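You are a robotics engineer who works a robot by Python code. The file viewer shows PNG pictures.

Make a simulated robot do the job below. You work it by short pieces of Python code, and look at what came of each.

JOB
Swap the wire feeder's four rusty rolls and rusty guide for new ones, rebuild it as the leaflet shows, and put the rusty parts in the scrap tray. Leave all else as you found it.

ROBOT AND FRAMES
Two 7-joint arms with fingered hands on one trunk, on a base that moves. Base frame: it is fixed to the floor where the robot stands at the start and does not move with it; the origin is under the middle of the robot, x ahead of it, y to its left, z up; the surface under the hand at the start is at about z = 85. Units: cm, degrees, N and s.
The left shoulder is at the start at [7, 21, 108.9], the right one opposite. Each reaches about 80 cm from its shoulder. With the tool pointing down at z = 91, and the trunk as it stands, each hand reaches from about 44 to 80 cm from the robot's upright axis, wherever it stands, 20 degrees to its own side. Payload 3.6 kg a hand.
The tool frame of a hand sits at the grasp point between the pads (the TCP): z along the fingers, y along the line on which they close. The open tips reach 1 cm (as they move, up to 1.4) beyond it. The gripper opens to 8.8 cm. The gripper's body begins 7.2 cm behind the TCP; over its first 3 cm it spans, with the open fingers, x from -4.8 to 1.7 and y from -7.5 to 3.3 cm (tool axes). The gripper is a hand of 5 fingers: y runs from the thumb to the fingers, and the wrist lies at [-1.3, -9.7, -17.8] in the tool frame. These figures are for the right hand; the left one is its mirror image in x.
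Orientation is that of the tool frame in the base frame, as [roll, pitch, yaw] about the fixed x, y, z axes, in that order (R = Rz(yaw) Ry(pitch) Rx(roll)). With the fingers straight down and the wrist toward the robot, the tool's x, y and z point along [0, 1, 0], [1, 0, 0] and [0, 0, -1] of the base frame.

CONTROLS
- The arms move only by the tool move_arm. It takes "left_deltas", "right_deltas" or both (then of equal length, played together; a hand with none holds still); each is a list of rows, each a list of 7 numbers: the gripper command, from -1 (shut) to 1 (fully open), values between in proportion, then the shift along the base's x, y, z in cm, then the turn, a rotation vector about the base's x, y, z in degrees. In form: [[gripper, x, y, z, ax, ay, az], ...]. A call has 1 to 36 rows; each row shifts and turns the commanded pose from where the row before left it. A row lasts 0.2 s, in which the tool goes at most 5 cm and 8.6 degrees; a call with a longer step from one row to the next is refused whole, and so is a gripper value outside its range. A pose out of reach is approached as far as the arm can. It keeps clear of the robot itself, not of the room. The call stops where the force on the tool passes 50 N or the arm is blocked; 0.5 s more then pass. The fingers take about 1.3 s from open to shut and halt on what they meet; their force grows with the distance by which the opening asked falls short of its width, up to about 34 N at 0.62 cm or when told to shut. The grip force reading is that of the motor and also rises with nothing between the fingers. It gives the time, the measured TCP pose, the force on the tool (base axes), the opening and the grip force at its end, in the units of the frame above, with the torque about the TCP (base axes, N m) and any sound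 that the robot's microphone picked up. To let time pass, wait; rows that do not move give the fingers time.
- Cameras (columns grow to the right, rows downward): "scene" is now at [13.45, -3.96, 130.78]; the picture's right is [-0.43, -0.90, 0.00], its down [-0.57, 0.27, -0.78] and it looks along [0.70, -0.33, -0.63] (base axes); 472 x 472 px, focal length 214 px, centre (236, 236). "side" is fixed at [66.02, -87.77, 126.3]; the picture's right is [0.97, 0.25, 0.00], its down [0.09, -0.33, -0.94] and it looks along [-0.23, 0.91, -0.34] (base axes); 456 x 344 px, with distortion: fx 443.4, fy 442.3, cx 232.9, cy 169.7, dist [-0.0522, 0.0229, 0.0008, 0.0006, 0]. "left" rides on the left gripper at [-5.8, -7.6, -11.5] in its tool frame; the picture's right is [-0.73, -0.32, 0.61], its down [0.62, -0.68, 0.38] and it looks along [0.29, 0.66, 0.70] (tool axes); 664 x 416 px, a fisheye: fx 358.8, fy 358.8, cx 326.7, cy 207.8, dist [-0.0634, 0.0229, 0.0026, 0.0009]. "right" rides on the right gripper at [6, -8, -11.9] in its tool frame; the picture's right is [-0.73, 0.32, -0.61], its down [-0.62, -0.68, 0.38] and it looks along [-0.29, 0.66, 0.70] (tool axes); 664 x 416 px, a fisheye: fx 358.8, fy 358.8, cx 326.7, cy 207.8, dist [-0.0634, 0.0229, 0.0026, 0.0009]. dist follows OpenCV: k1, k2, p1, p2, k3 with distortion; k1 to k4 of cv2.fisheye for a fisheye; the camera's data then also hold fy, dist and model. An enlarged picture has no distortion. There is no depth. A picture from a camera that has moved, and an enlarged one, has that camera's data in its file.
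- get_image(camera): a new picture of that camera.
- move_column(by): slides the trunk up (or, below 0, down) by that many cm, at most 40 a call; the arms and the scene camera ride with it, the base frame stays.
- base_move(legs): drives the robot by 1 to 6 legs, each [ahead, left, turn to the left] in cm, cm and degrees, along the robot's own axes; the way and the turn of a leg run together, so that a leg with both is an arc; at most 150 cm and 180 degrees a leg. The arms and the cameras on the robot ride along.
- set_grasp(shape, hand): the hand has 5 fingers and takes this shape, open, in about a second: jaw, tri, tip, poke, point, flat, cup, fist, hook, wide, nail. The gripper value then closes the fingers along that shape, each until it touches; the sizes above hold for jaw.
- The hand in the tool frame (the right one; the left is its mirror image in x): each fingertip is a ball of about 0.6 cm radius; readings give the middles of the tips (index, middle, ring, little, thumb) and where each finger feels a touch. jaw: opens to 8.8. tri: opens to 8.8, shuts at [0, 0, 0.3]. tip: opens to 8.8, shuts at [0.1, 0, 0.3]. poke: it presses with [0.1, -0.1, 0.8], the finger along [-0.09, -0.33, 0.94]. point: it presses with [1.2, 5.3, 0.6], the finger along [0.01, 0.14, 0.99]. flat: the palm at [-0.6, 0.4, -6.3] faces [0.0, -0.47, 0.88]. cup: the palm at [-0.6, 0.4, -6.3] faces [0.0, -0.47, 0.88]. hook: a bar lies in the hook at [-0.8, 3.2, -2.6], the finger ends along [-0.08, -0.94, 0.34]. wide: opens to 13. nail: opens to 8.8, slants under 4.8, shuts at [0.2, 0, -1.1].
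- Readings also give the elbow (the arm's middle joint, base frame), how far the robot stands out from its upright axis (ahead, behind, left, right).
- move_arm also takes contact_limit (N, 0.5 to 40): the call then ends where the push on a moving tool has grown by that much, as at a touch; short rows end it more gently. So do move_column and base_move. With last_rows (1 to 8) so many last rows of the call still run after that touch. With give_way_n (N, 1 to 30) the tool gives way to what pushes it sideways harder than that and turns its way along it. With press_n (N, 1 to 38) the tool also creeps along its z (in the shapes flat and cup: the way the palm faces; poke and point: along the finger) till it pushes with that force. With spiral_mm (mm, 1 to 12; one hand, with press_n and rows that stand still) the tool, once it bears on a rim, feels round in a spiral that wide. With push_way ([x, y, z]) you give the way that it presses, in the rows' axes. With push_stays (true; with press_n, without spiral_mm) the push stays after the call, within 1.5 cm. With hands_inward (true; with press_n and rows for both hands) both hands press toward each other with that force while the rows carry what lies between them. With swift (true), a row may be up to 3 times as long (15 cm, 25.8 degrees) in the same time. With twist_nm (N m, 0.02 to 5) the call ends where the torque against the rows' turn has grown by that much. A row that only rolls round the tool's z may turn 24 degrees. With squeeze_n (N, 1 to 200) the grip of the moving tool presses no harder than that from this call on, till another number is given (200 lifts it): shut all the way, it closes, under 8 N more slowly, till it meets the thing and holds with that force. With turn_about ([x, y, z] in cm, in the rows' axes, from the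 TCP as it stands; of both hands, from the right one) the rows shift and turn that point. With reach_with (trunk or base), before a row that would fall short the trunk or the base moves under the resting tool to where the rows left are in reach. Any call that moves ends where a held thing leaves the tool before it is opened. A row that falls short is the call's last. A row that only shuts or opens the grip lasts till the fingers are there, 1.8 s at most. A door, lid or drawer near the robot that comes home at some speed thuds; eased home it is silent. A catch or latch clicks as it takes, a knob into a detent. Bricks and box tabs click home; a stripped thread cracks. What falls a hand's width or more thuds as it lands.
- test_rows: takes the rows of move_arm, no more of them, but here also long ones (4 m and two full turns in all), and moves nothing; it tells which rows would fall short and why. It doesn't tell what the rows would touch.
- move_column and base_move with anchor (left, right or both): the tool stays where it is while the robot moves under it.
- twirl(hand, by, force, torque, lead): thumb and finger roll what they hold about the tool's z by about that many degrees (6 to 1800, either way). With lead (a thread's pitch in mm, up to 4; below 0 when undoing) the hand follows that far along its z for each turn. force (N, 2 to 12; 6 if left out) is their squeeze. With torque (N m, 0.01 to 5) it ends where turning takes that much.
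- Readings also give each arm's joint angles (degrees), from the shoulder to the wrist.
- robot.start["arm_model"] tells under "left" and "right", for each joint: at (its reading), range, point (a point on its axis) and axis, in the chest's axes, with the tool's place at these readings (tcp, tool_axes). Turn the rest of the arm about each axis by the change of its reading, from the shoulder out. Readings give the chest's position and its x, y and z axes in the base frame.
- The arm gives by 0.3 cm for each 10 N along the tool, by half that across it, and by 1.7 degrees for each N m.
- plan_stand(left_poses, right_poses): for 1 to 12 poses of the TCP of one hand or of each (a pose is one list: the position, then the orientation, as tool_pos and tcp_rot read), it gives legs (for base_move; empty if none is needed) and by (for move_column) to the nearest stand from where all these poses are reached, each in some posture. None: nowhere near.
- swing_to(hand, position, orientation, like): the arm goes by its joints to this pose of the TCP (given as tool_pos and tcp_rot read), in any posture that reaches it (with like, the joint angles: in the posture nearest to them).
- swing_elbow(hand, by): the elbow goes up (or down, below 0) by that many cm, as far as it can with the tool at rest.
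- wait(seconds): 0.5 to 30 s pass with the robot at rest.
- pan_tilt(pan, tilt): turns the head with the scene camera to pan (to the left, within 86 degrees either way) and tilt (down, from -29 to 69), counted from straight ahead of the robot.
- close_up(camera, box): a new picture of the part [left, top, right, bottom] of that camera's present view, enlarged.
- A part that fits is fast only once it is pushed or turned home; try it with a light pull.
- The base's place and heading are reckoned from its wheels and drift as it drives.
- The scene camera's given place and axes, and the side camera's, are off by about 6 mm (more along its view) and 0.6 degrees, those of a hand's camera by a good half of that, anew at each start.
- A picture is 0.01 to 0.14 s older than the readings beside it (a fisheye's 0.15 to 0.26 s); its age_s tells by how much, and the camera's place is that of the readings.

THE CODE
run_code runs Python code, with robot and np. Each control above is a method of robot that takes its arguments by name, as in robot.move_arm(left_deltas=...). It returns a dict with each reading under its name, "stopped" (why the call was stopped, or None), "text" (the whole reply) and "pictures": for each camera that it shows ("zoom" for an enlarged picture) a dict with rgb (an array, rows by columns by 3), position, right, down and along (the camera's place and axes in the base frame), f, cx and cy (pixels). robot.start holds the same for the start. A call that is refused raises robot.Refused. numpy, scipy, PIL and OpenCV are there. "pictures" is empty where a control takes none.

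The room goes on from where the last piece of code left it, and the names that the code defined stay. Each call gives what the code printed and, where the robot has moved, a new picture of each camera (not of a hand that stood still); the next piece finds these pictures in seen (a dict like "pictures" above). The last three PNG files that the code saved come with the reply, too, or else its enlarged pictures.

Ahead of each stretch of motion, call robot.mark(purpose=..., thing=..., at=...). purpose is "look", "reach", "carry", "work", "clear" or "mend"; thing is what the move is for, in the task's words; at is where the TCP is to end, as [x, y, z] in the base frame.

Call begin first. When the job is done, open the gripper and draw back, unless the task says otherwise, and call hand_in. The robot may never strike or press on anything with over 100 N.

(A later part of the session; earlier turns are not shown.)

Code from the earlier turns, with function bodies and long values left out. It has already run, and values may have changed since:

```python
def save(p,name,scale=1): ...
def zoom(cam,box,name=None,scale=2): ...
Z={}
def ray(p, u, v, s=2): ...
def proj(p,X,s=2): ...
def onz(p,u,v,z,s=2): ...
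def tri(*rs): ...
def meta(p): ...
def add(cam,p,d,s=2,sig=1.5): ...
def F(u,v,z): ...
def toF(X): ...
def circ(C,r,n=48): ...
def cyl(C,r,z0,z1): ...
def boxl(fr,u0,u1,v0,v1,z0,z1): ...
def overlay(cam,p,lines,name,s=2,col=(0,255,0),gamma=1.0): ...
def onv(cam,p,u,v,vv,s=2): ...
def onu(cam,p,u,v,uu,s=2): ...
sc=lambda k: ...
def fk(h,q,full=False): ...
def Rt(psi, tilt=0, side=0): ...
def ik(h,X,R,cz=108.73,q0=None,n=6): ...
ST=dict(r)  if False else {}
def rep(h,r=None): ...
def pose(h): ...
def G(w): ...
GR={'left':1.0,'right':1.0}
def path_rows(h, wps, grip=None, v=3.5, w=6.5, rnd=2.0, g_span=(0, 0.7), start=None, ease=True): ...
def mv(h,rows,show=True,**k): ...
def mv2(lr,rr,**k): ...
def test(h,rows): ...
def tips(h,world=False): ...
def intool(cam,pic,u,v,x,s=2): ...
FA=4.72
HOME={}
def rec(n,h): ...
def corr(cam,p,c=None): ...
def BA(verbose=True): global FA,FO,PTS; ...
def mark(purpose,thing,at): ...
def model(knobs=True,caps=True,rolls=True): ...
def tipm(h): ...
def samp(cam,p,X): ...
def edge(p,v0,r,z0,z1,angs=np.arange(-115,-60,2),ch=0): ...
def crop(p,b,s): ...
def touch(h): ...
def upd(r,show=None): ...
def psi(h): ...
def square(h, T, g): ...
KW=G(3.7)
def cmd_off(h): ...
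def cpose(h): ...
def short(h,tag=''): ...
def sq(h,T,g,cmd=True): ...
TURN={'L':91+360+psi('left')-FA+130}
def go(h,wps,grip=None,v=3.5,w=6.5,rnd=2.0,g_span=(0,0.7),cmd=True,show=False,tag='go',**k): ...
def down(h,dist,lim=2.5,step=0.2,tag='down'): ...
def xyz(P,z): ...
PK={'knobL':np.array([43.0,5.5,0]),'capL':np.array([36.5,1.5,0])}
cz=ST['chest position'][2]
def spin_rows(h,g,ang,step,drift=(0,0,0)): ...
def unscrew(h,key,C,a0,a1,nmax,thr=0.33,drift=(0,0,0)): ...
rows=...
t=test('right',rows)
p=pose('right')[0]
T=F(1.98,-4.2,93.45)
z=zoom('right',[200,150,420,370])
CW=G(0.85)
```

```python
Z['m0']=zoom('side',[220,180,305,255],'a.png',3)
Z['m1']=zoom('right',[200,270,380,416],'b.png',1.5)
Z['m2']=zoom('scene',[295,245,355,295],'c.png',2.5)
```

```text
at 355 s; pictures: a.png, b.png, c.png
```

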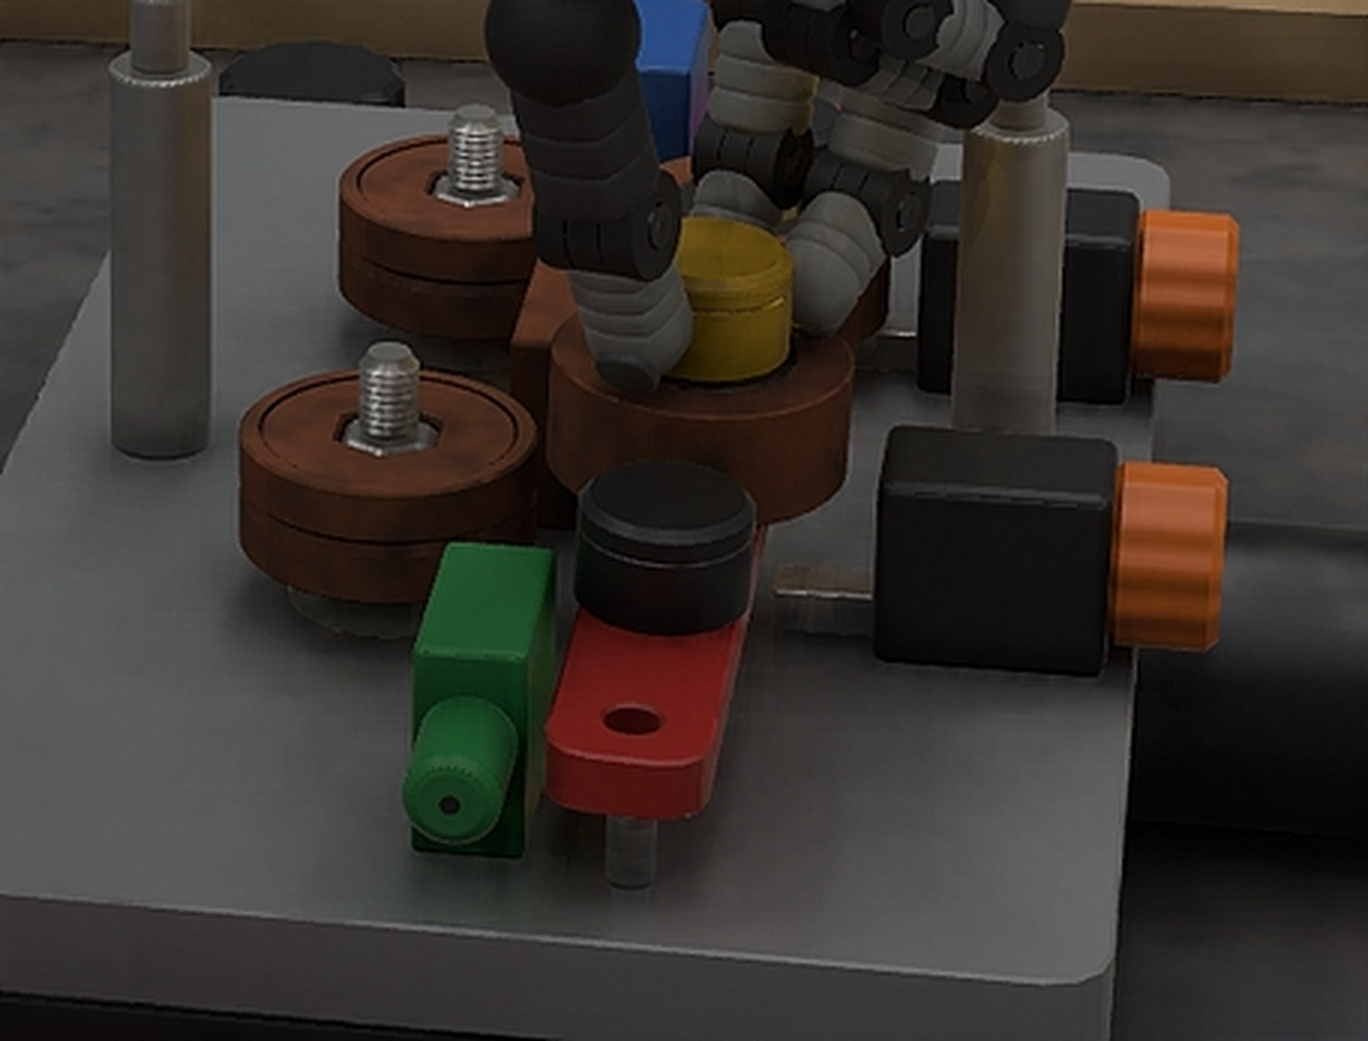

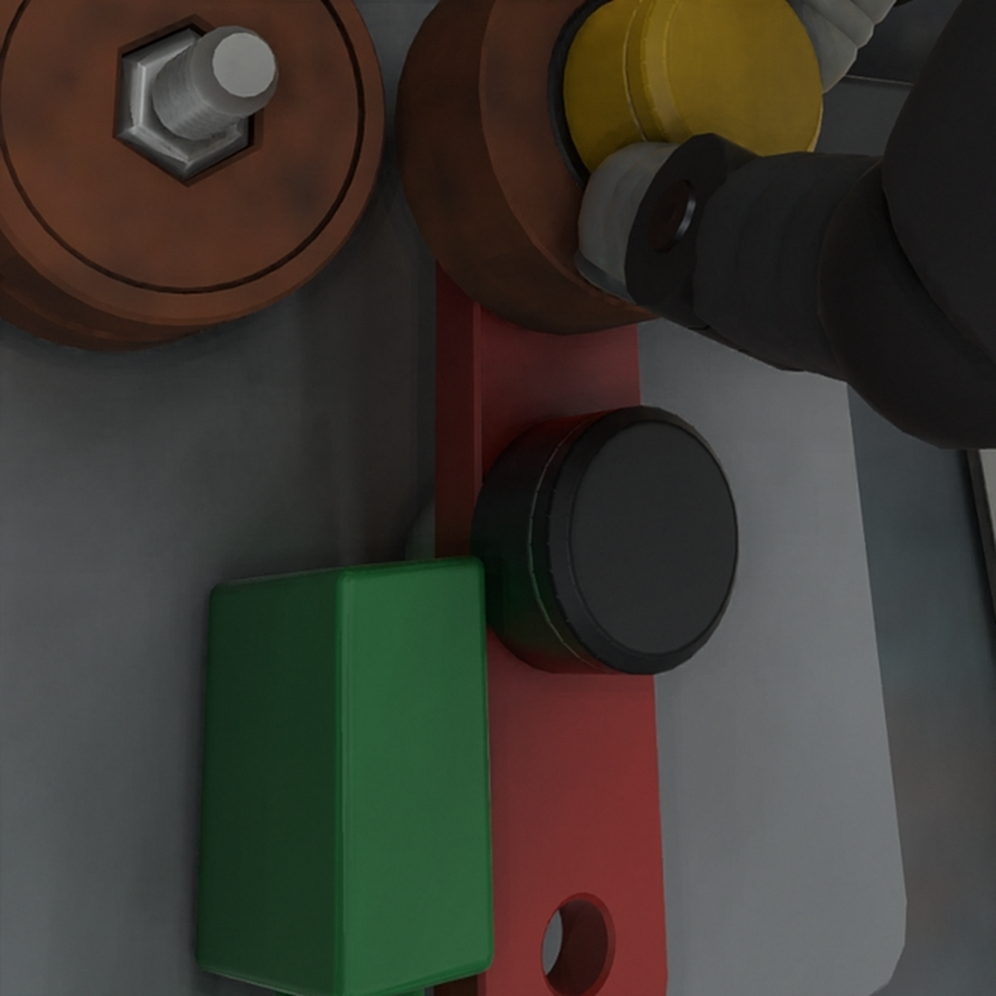

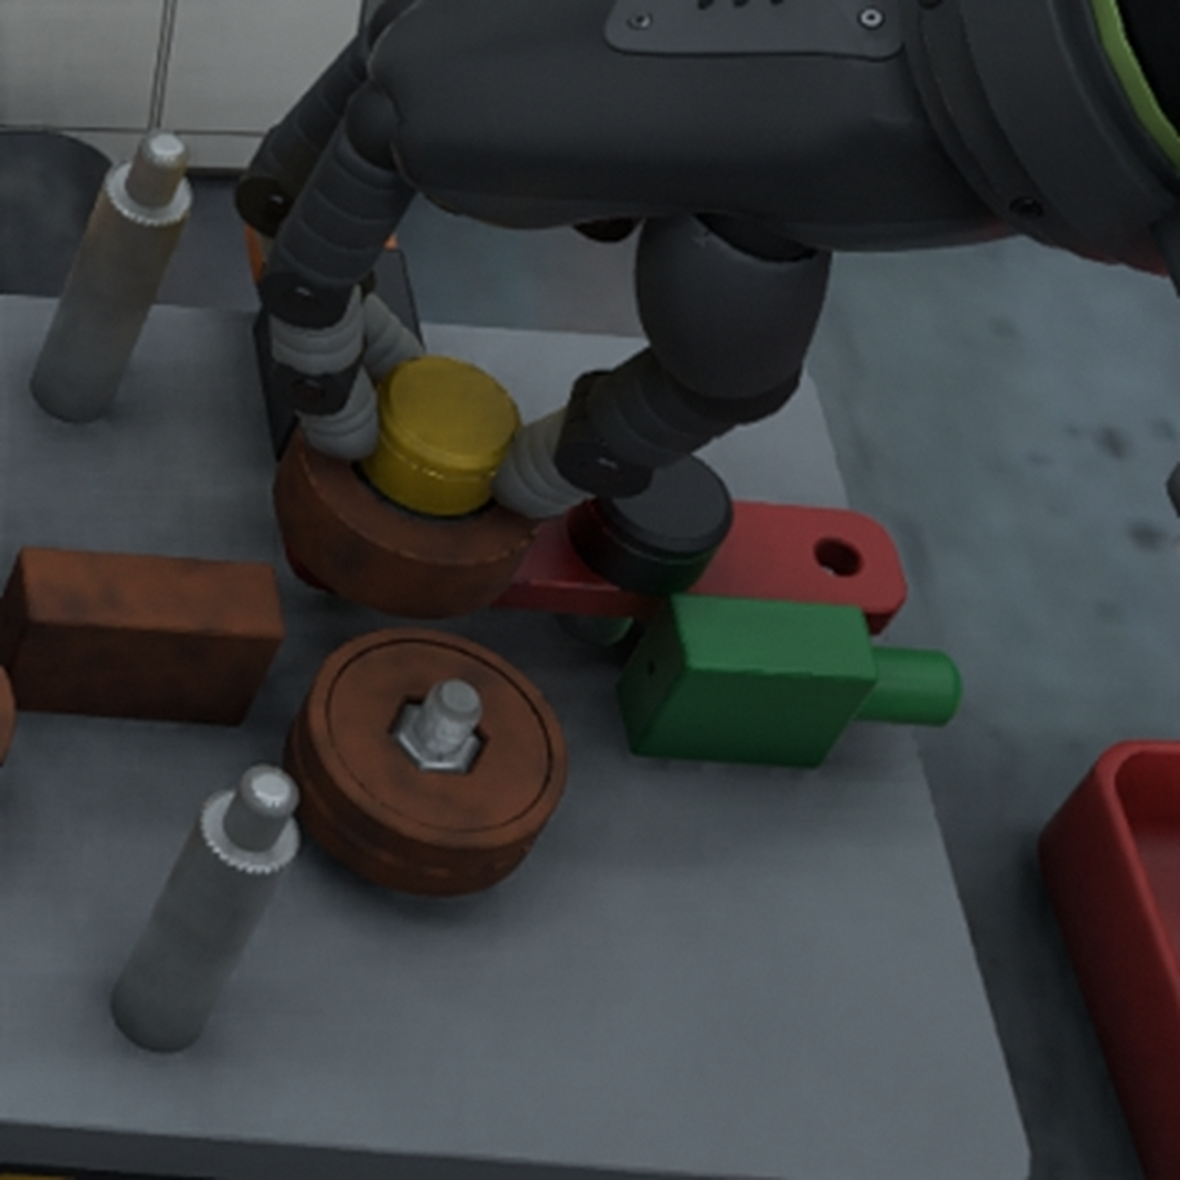

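```python
mark('mend','right red arm',HOME['capR']['p'])
mv('right',[[CW,0,0,-0.15,0,0,0]]*11,contact_limit=6,show=False); short('right','lower'); touch('right')
Z['m3']=zoom('side',[220,180,305,255],'a.png',3)
Z['m4']=zoom('right',[200,270,380,416],'b.png',1.5)
```

```text
lower t=357.0 F[ 1.94 -4.25 93.49] psi 60.1 rp [179.8, 0.0] f [-0.8, -0.3, 1.5] tq [0.0, 0.02, -0.06] w 1.33 gf 19.6 stop None
tips [[0.53, 1.17, 0.41], [-0.73, 1.15, 0.31], [-0.05, -1.55, 0.15]] touch [[0.43, 0.89, 0.42], [-0.67, 0.87, 0.34], None, None, [-0.06, -1.05, 0.21]]
at 357 s; pictures: scene, right, side, a.png, b.png
```

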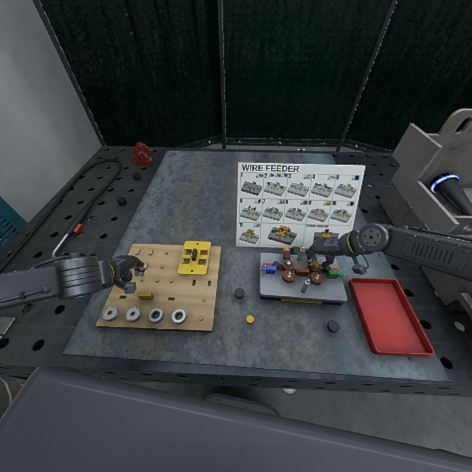

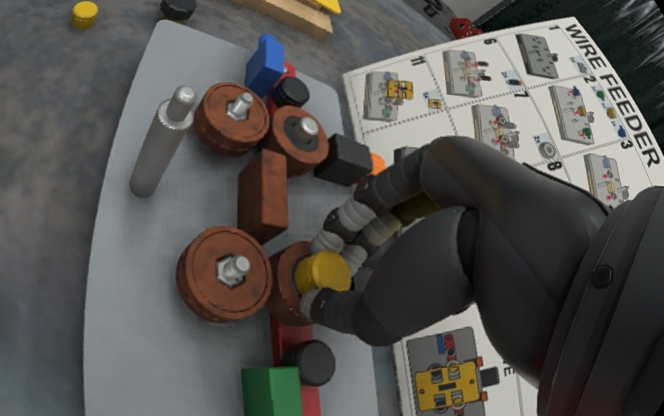

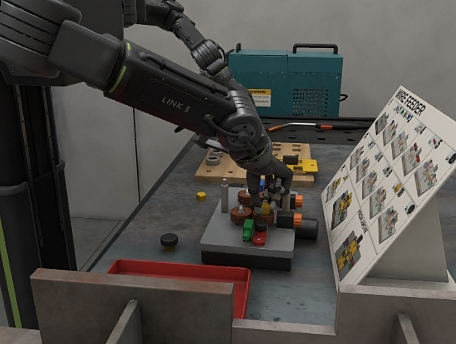

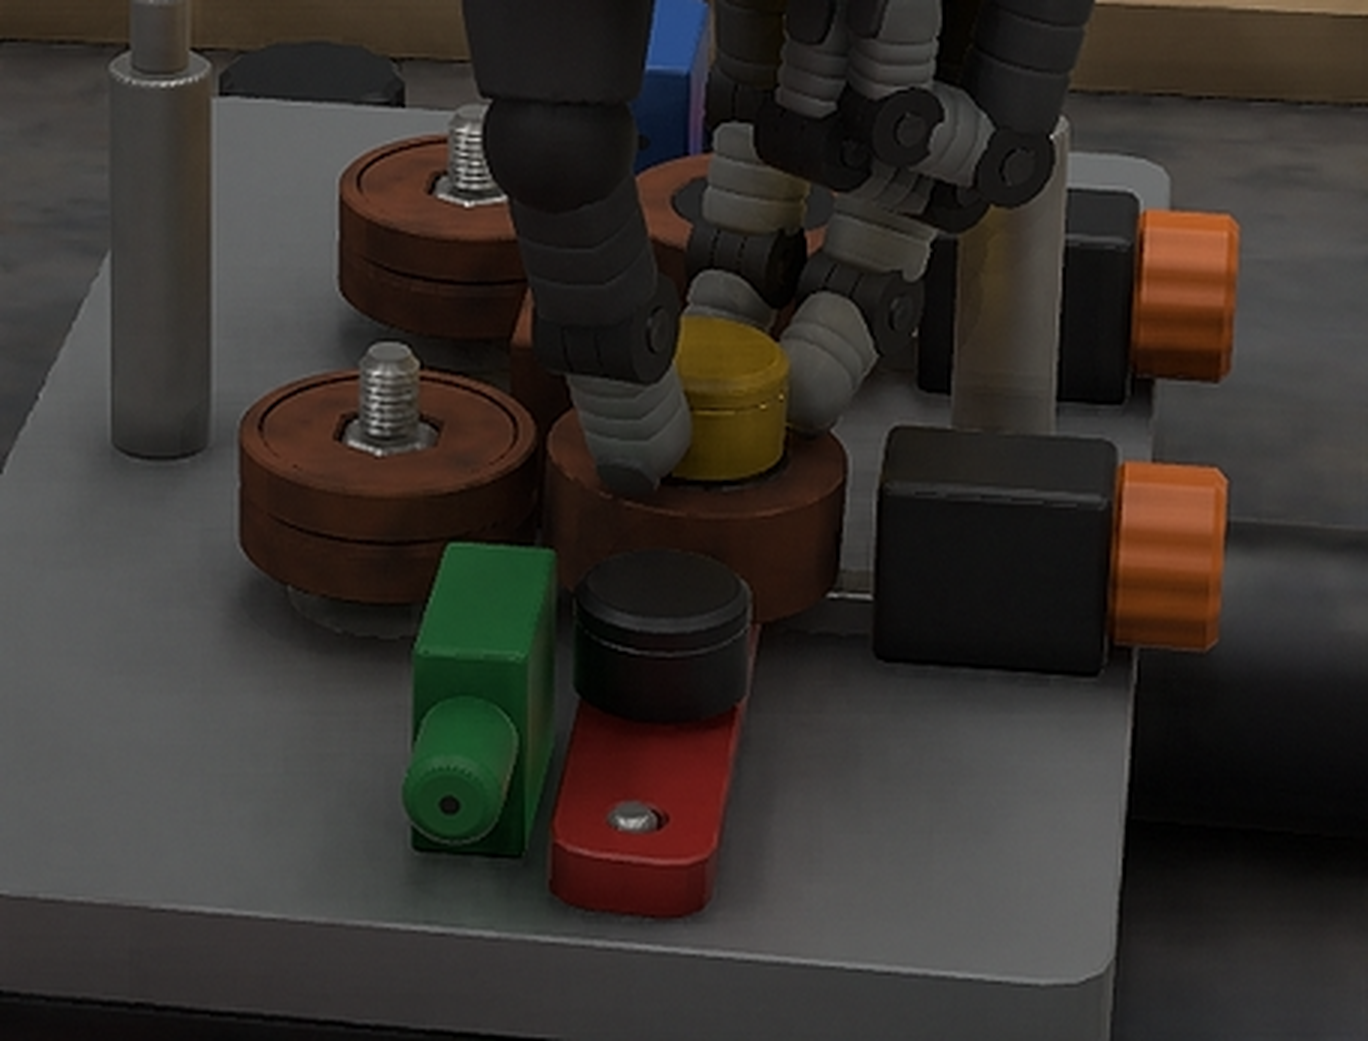

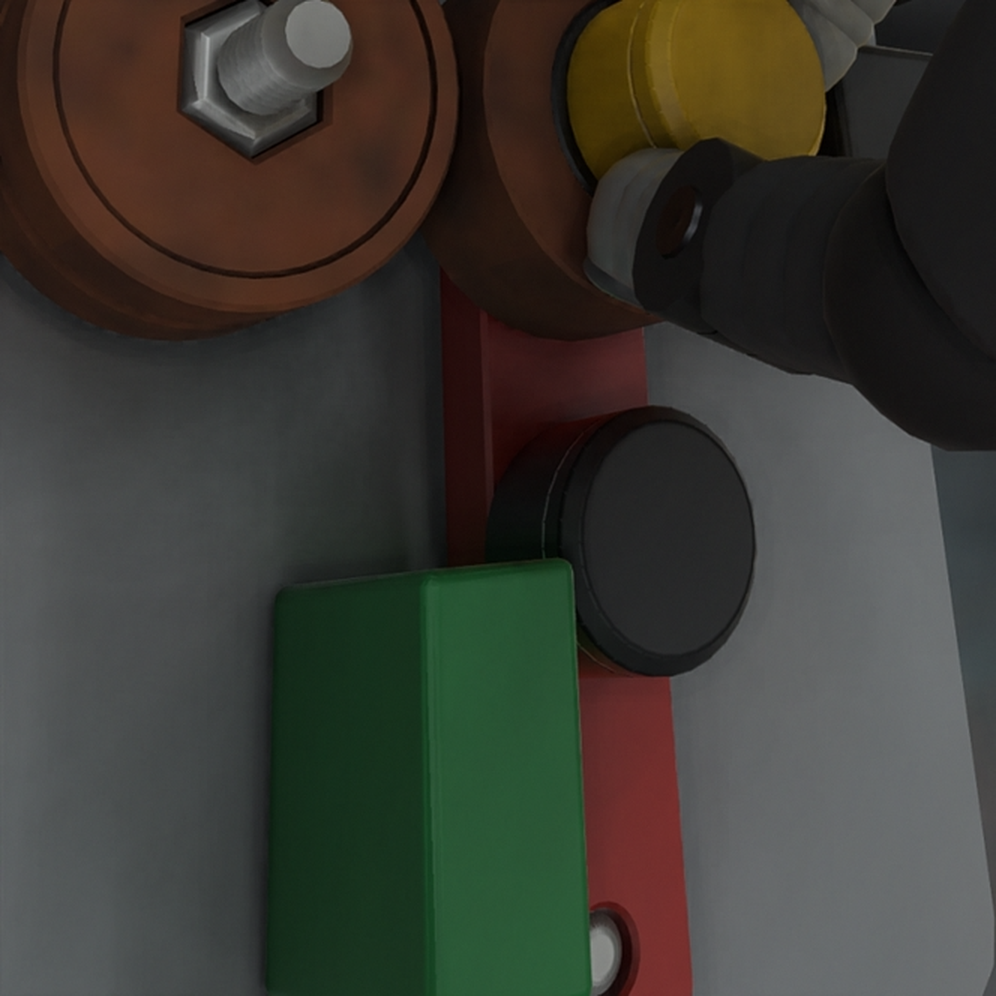

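```python
RP=Rt(FA+88,tilt=22); OFF=np.array([1.2,5.3,0.6])
tipT=F(2.0,-8.15,95.5); T=tipT-RP.apply(OFF)
print(ik('right',T-[0,0,3.3],RP,cz,q0=ST['right_joint angles'],n=1))
mark('mend','right black pivot cap',T-[0,0,3.3])
mv('right',[[G(2.7),0,0,0,0,0,0]],show=False)
p=pose('right')[0]
rows=path_rows('right',[(p+[0,0,4.5],None),(T+[0,0,2],RP),(T,None)],rnd=1.5,start=cpose('right'))
t=test('right',rows+[[G(2.7),0,0,-3.5,0,0,0]]); assert 'every row' in t
mv('right',rows,show=False); short('right')
upd(robot.set_grasp(shape='point',hand='right')); GR['right']=1.0; short('right'); print(tips('right')); print([toF(x) for x in tips('right',True)])
Z['m5']=zoom('side',[205,150,320,260],'a.png',2.5)
Z['m6']=zoom('scene',[295,235,375,300],'c.png',2.5)
```

```text
(np.float64(1.2833128487240169), np.float64(1.4210854715202004e-14), array([  68.8 ,   34.77, -105.29,   31.64,  164.  ,  -81.  , -118.73]))
TEST 11 every row is in reach
right fingertips at the last pose, as now bent (base frame): [[54.8, -23.9, 91.0], [56.3, -24.0, 91.0], [57.8, -28.0, 94.7], [58.8, -28.2, 95.1], [55.7, -27.5, 89.7]]
 t=361.7 F[  2.92 -13.28  94.16] psi 87.5 rp [158.4, 0.0] f [0.0, 0.0, -0.4] tq [-0.02, -0.02, -0.01] w 2.83 gf 0.1 stop None
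 t=363.3 F[  2.93 -13.27  94.16] psi 87.5 rp [158.4, 0.0] f [-0.2, 0.1, -1.5] tq [-0.02, 0.01, 0.02] w 0.0 gf 0.0 stop None
[[ 1.22  5.46 -0.15]
 [-0.89 -0.73 -4.3 ]
 [-2.12 -0.75 -4.9 ]
 [-3.13 -0.9  -5.2 ]
 [ 1.66  2.78 -2.25]]
[array([ 1.94, -8.2 , 96.31]), array([  3.72, -15.57,  97.89]), array([  4.94, -15.86,  98.44]), array([  5.94, -16.16,  98.66]), array([  1.35, -11.44,  97.28])]
at 363 s; pictures: scene, right, side, a.png, c.png
```

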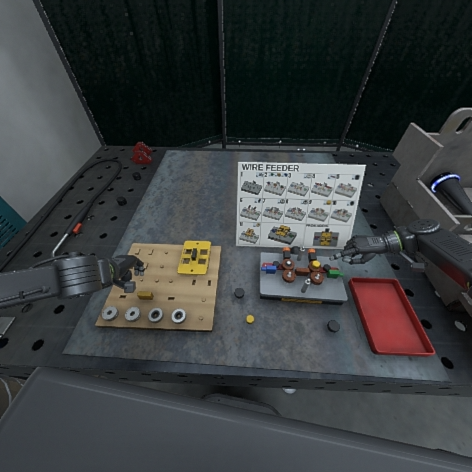

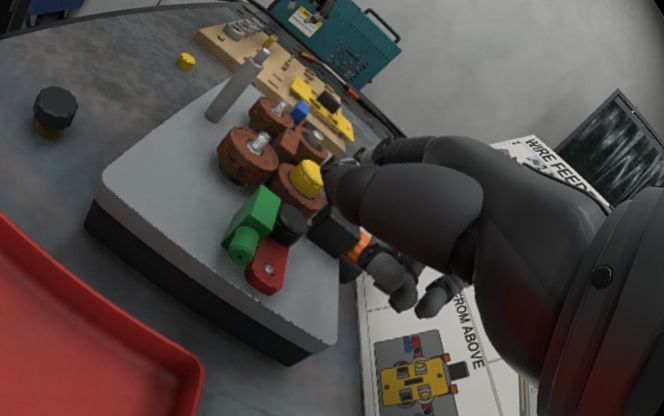

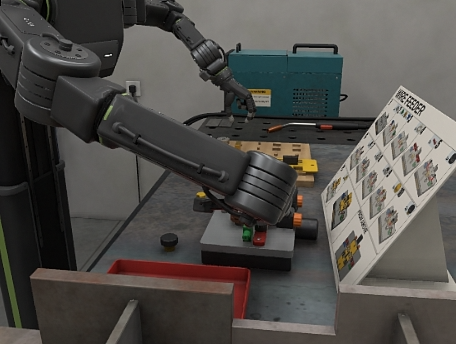

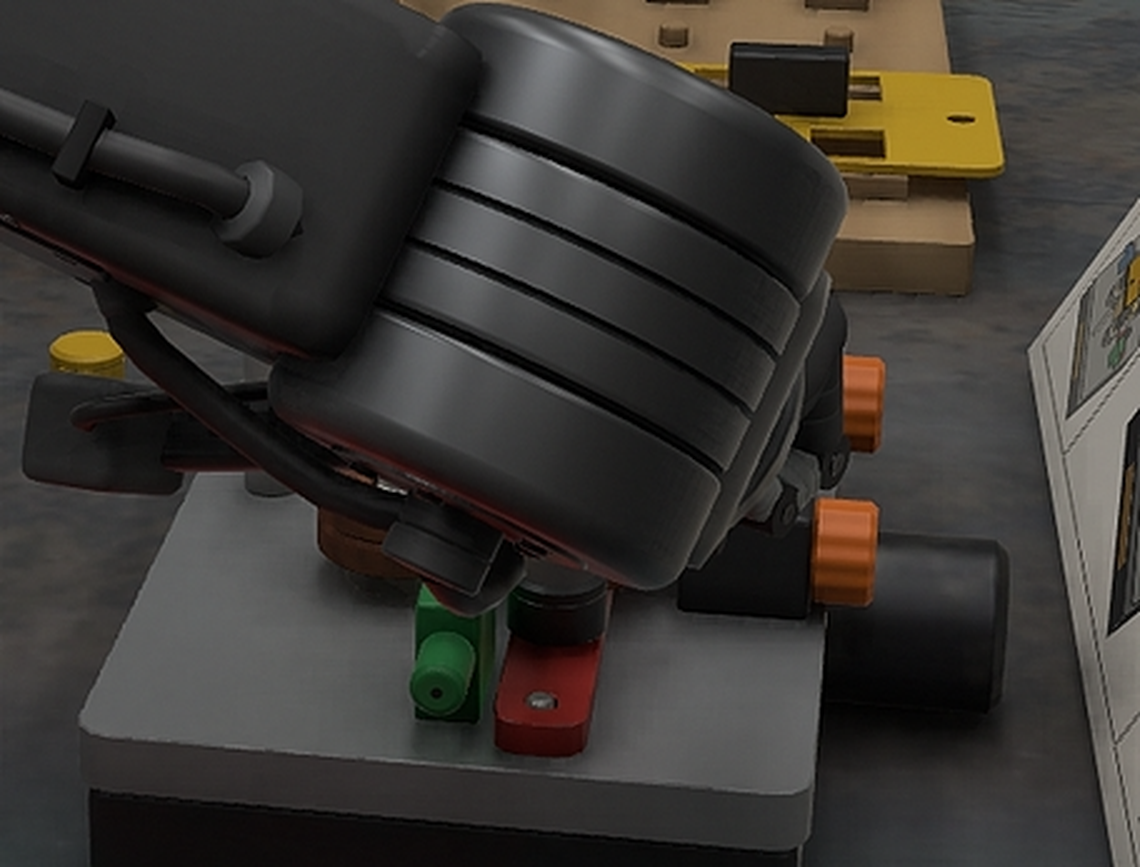

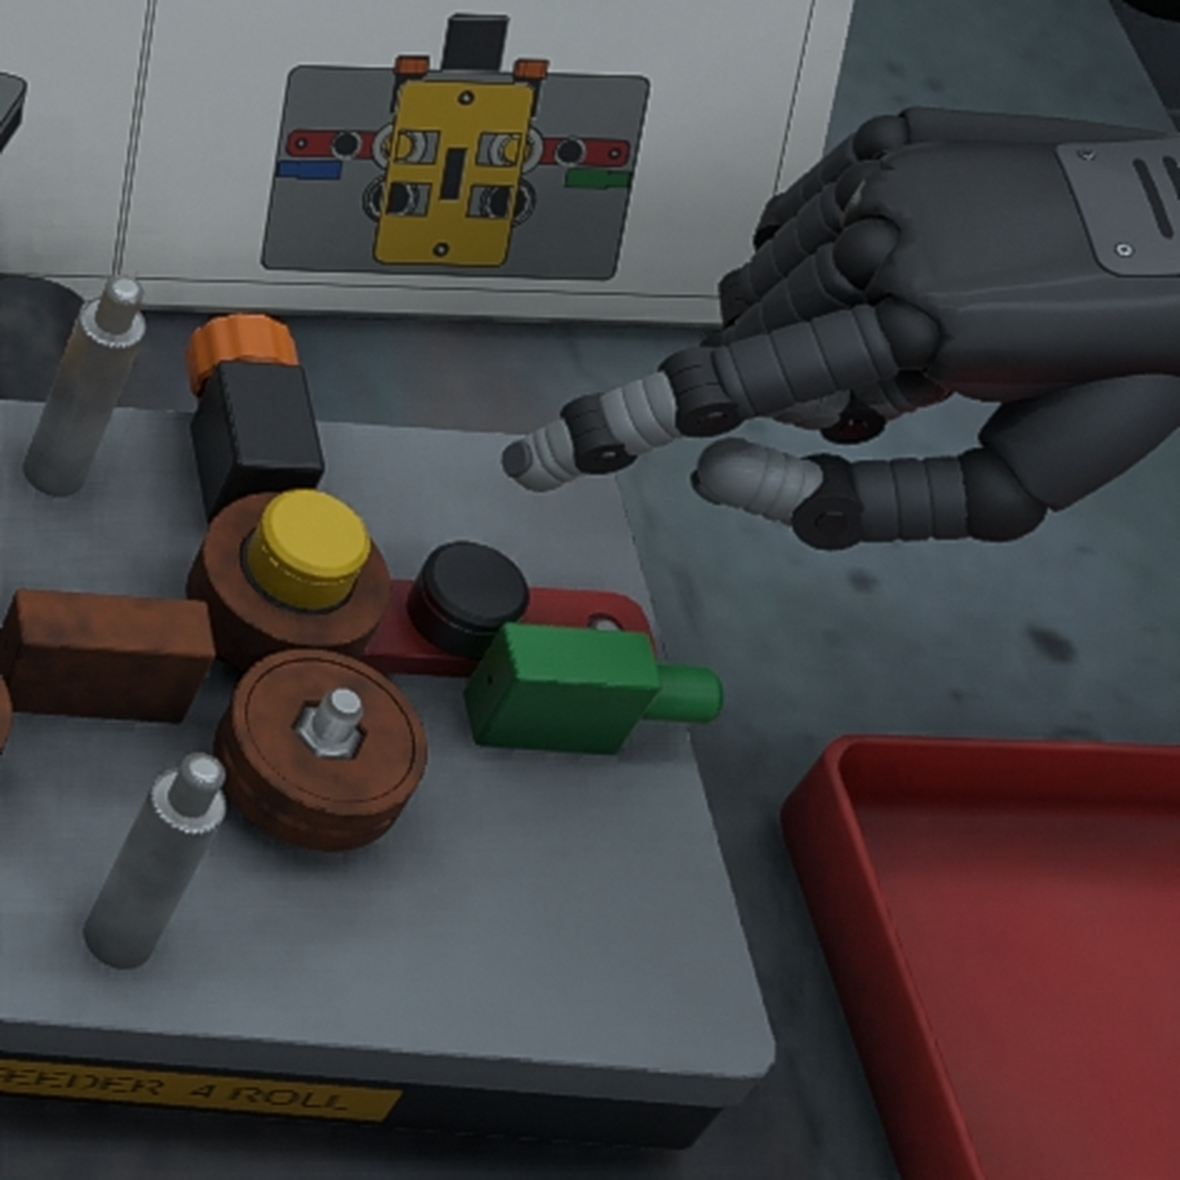

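```python
print(ST['right_joint angles'])
RP=Rt(FA+84,tilt=18); OFF=np.array([1.22,5.46,-0.15])
T=F(2.0,-8.15,93.7)-RP.apply(OFF)
rows=path_rows('right',[(T,RP)],v=1.2,w=3,start=cpose('right'))
mv('right',rows,contact_limit=4,show=False); short('right'); print(toF(tips('right',True)[0]),ST['right_joint angles'])
down('right',1.4,lim=2.5); print(toF(tips('right',True)[0]),ST.get('right_touch'))
Z['m7']=zoom('scene',[295,235,375,300],'c.png',2.5)
Z['m8']=zoom('right',[220,130,400,310],'b.png',1.5)
```

```text
[67.1, 40.8, -87.7, 41.8, 147.8, -80.1, -109.3]
 t=364.7 F[  2.68 -13.37  91.91] psi 84.6 rp [162.2, 0.3] f [-0.5, 0.2, 0.8] tq [-0.01, 0.0, 0.02] w 0.0 gf 0.1 stop None
[ 1.94 -8.25 93.52] [66.7, 42.8, -91.5, 46.7, 148.0, -72.3, -108.2]
down t=366.5 F[  2.76 -13.41  91.12] psi 84.5 rp [162.0, 0.3] f [-0.2, -0.1, 1.8] tq [0.08, 0.02, 0.01] w 8.07 gf 0.1 stop stopped in row 7 (right hand): the force on the tool changed by as much as was asked; the commanded pose now lies on the row's line, as far along as the tool got
[ 2.22 -8.34 92.8 ] [[1.19, 5.15, 0.45], None, None, None, None]
at 367 s; pictures: scene, right, side, c.png, b.png
```

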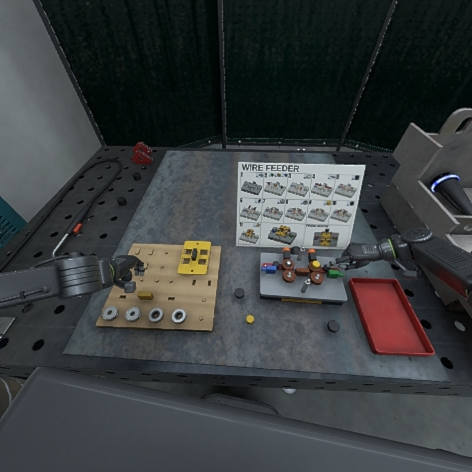

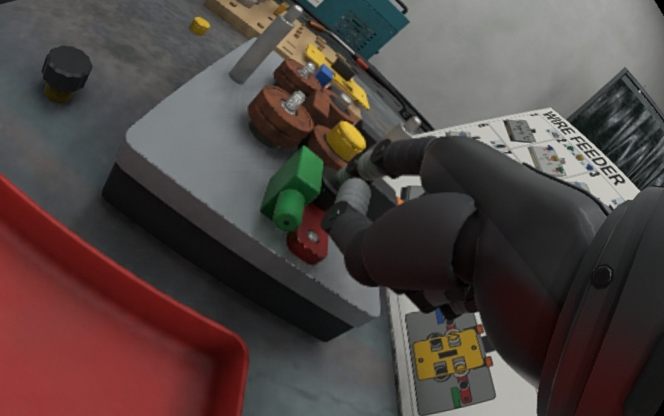

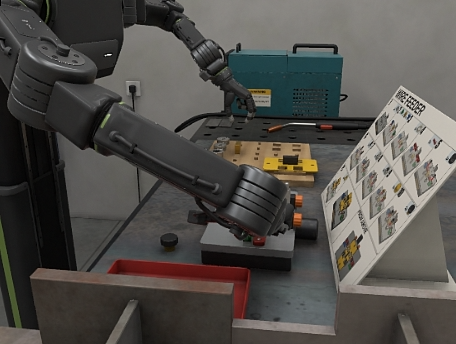

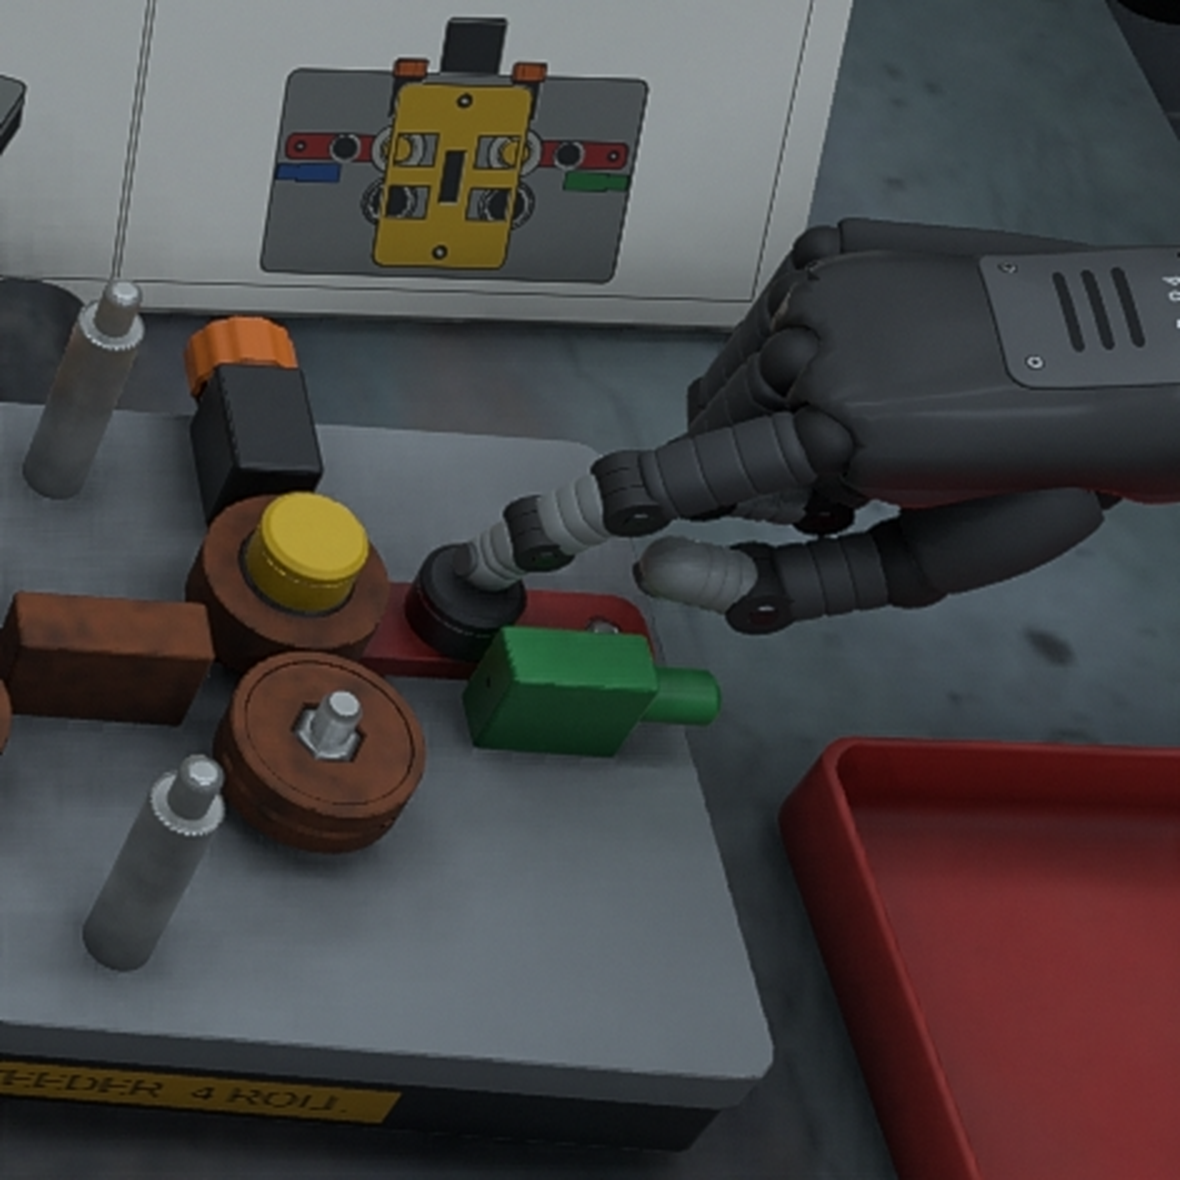

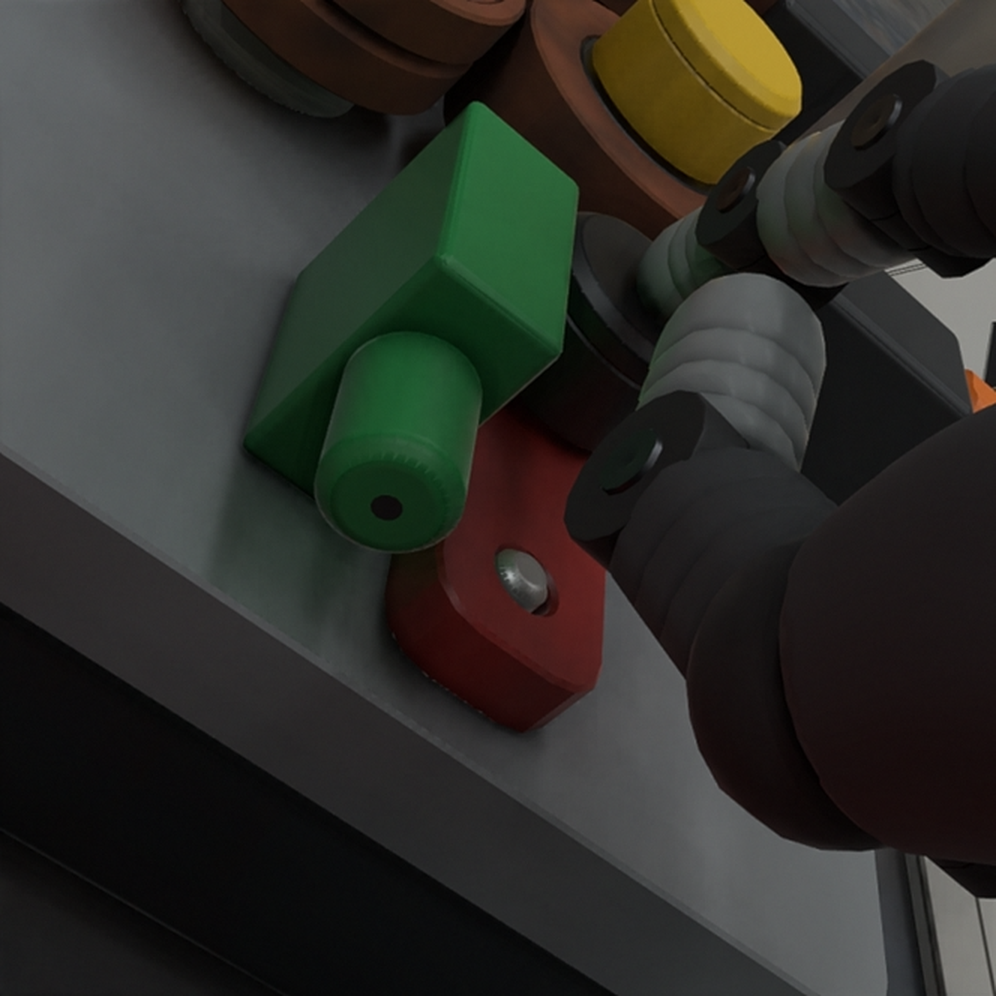

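```python
mv('right',[[1.0,0,0,0,0,0,0]]*8,press_n=18,push_way=[0,0,-1],push_stays=True,show=False); short('right','press'); print(toF(tips('right',True)[0]),ST.get('right_touch'),ST.get('right_mean force'),tips('right')[0])
Z['m9']=zoom('scene',[295,235,375,300],'c.png',2.5)
Z['m10']=zoom('right',[220,130,400,310],'b.png',1.5)
```

```text
press t=368.7 F[  2.47 -13.51  90.52] psi 84.3 rp [160.4, 0.2] f [2.1, -4.9, 16.7] tq [0.95, 0.2, 0.01] w 0.0 gf 0.2 stop None
   | heard: snap
[ 1.85 -8.09 92.52] [[1.2, 5.6, 0.14], None, None, None, None] [0.73, -3.99, 11.02] [ 1.15  5.7  -0.1 ]
at 369 s; pictures: scene, right, side, c.png, b.png
```

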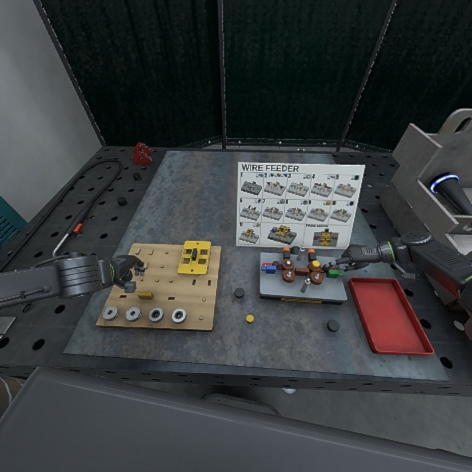

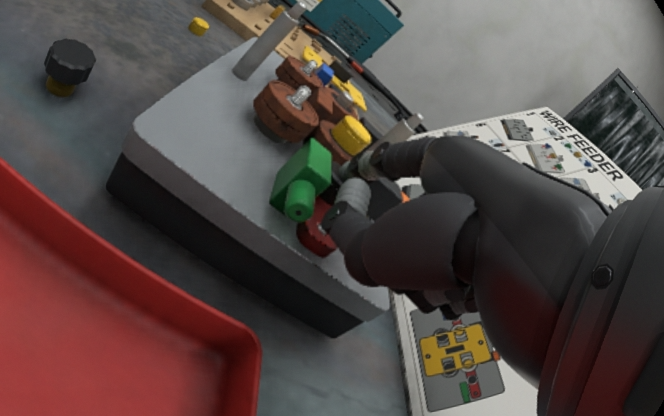

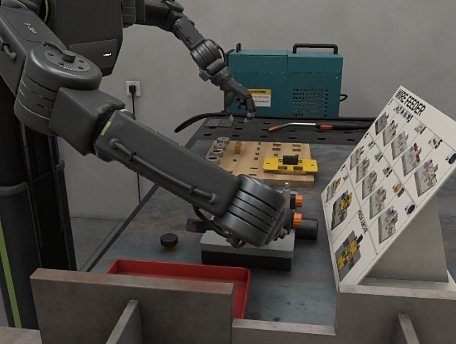

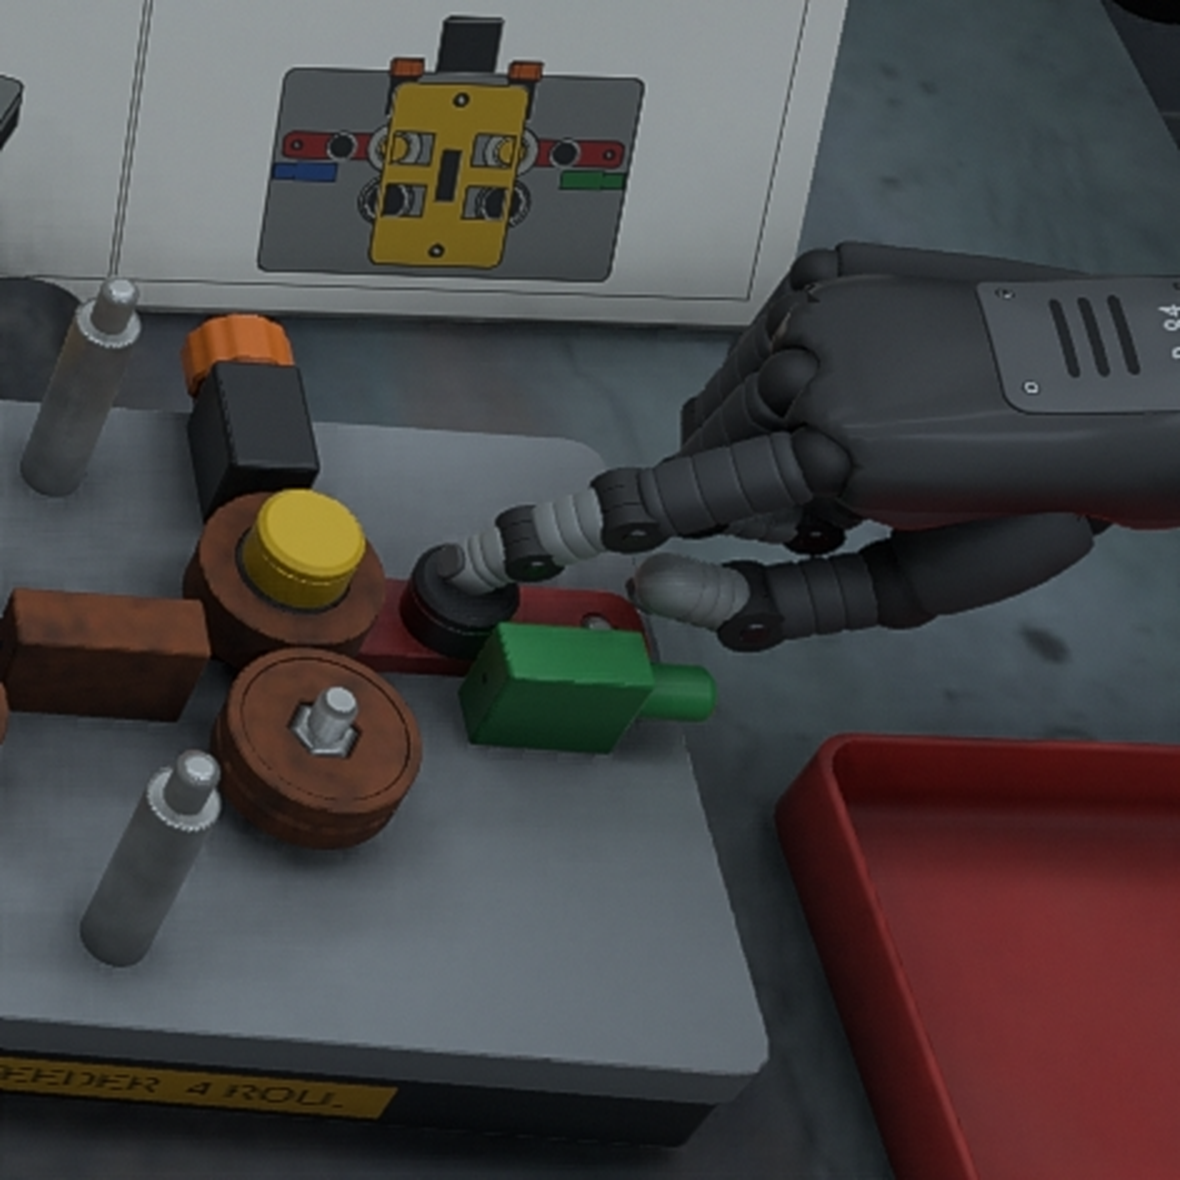

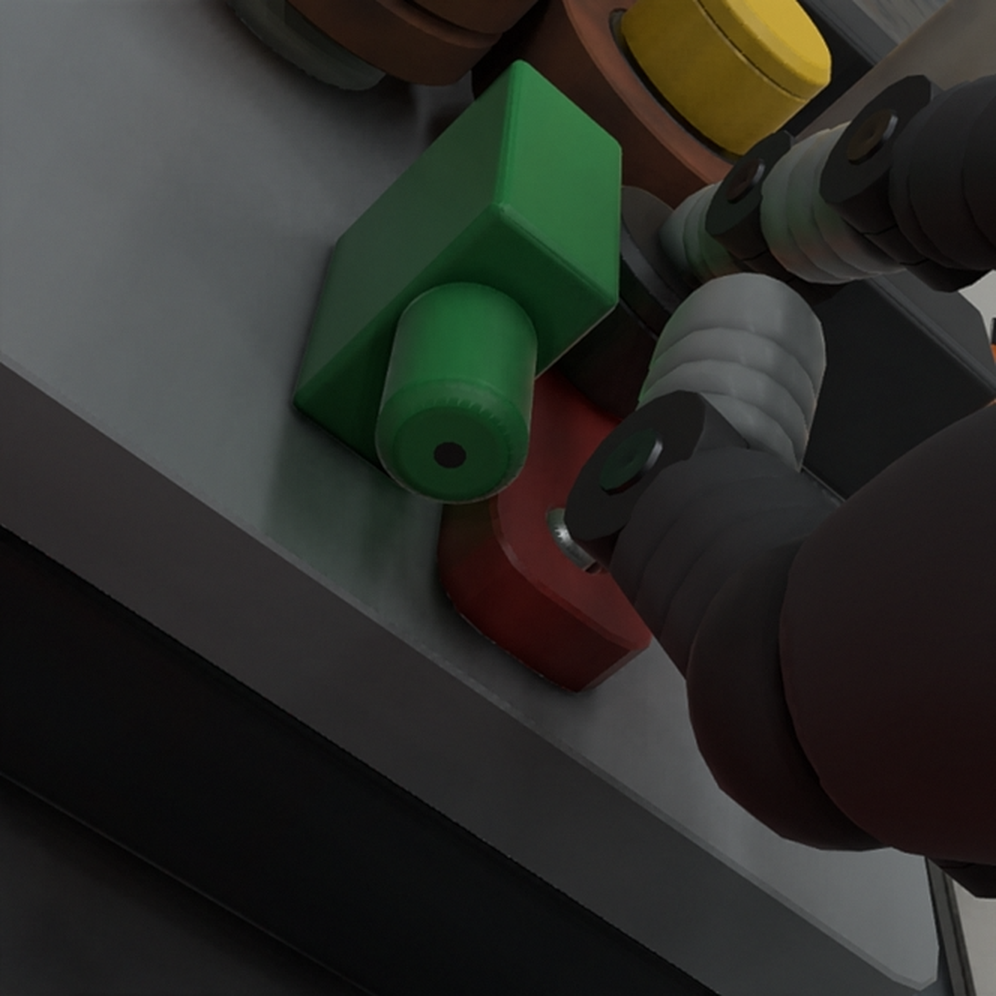

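```python
T=F(1.95,-4.2,93.45)
mark('reach','right yellow cap',T)
p=pose('left')[0]
rows=path_rows('left',[([42,20,101],Rt(FA-30)),(F(1,0,101),Rt(FA-70)),(F(1.95,-4.1,98.5),None),(T+[0,0,1.5],None)],G(2.5),start=cpose('left'),rnd=1.5)
t=test('left',rows+[[G(2.5),0,0,-1.5,0,0,0]]); assert 'every row' in t
mv('left',rows,show=False); short('left'); short('right')
Z['m11']=zoom('left',[220,120,470,370]); overlay('left',Z['m11'],model(knobs=False)+tipm('left'),'a.png',1.5,gamma=0.7)
Z['m12']=zoom('scene',[285,235,365,300],'c.png',2.5)
```

```text
TEST 21 every row is in reach
left fingertips at the last pose, as now bent (base frame): [[54.0, -19.1, 93.1], [55.3, -18.4, 93.1], [55.4, -15.4, 98.1], [56.2, -14.9, 98.6], [52.8, -14.9, 93.2]]
 t=374.2 F[ 2.05 -4.11 95.05] psi -70.0 rp [179.8, -0.3] f [0.0, 0.2, -0.1] tq [-0.01, 0.01, -0.02] w 2.4 gf 0.0 stop None
 t=374.2 F[  2.73 -13.25  90.73] psi 84.4 rp [160.3, -0.1] f [-1.0, 2.7, 19.1] tq [0.86, 0.19, 0.02] w 8.06 gf 0.1 stop None
at 374 s; pictures: scene, right, left, side, a.png, c.png
```

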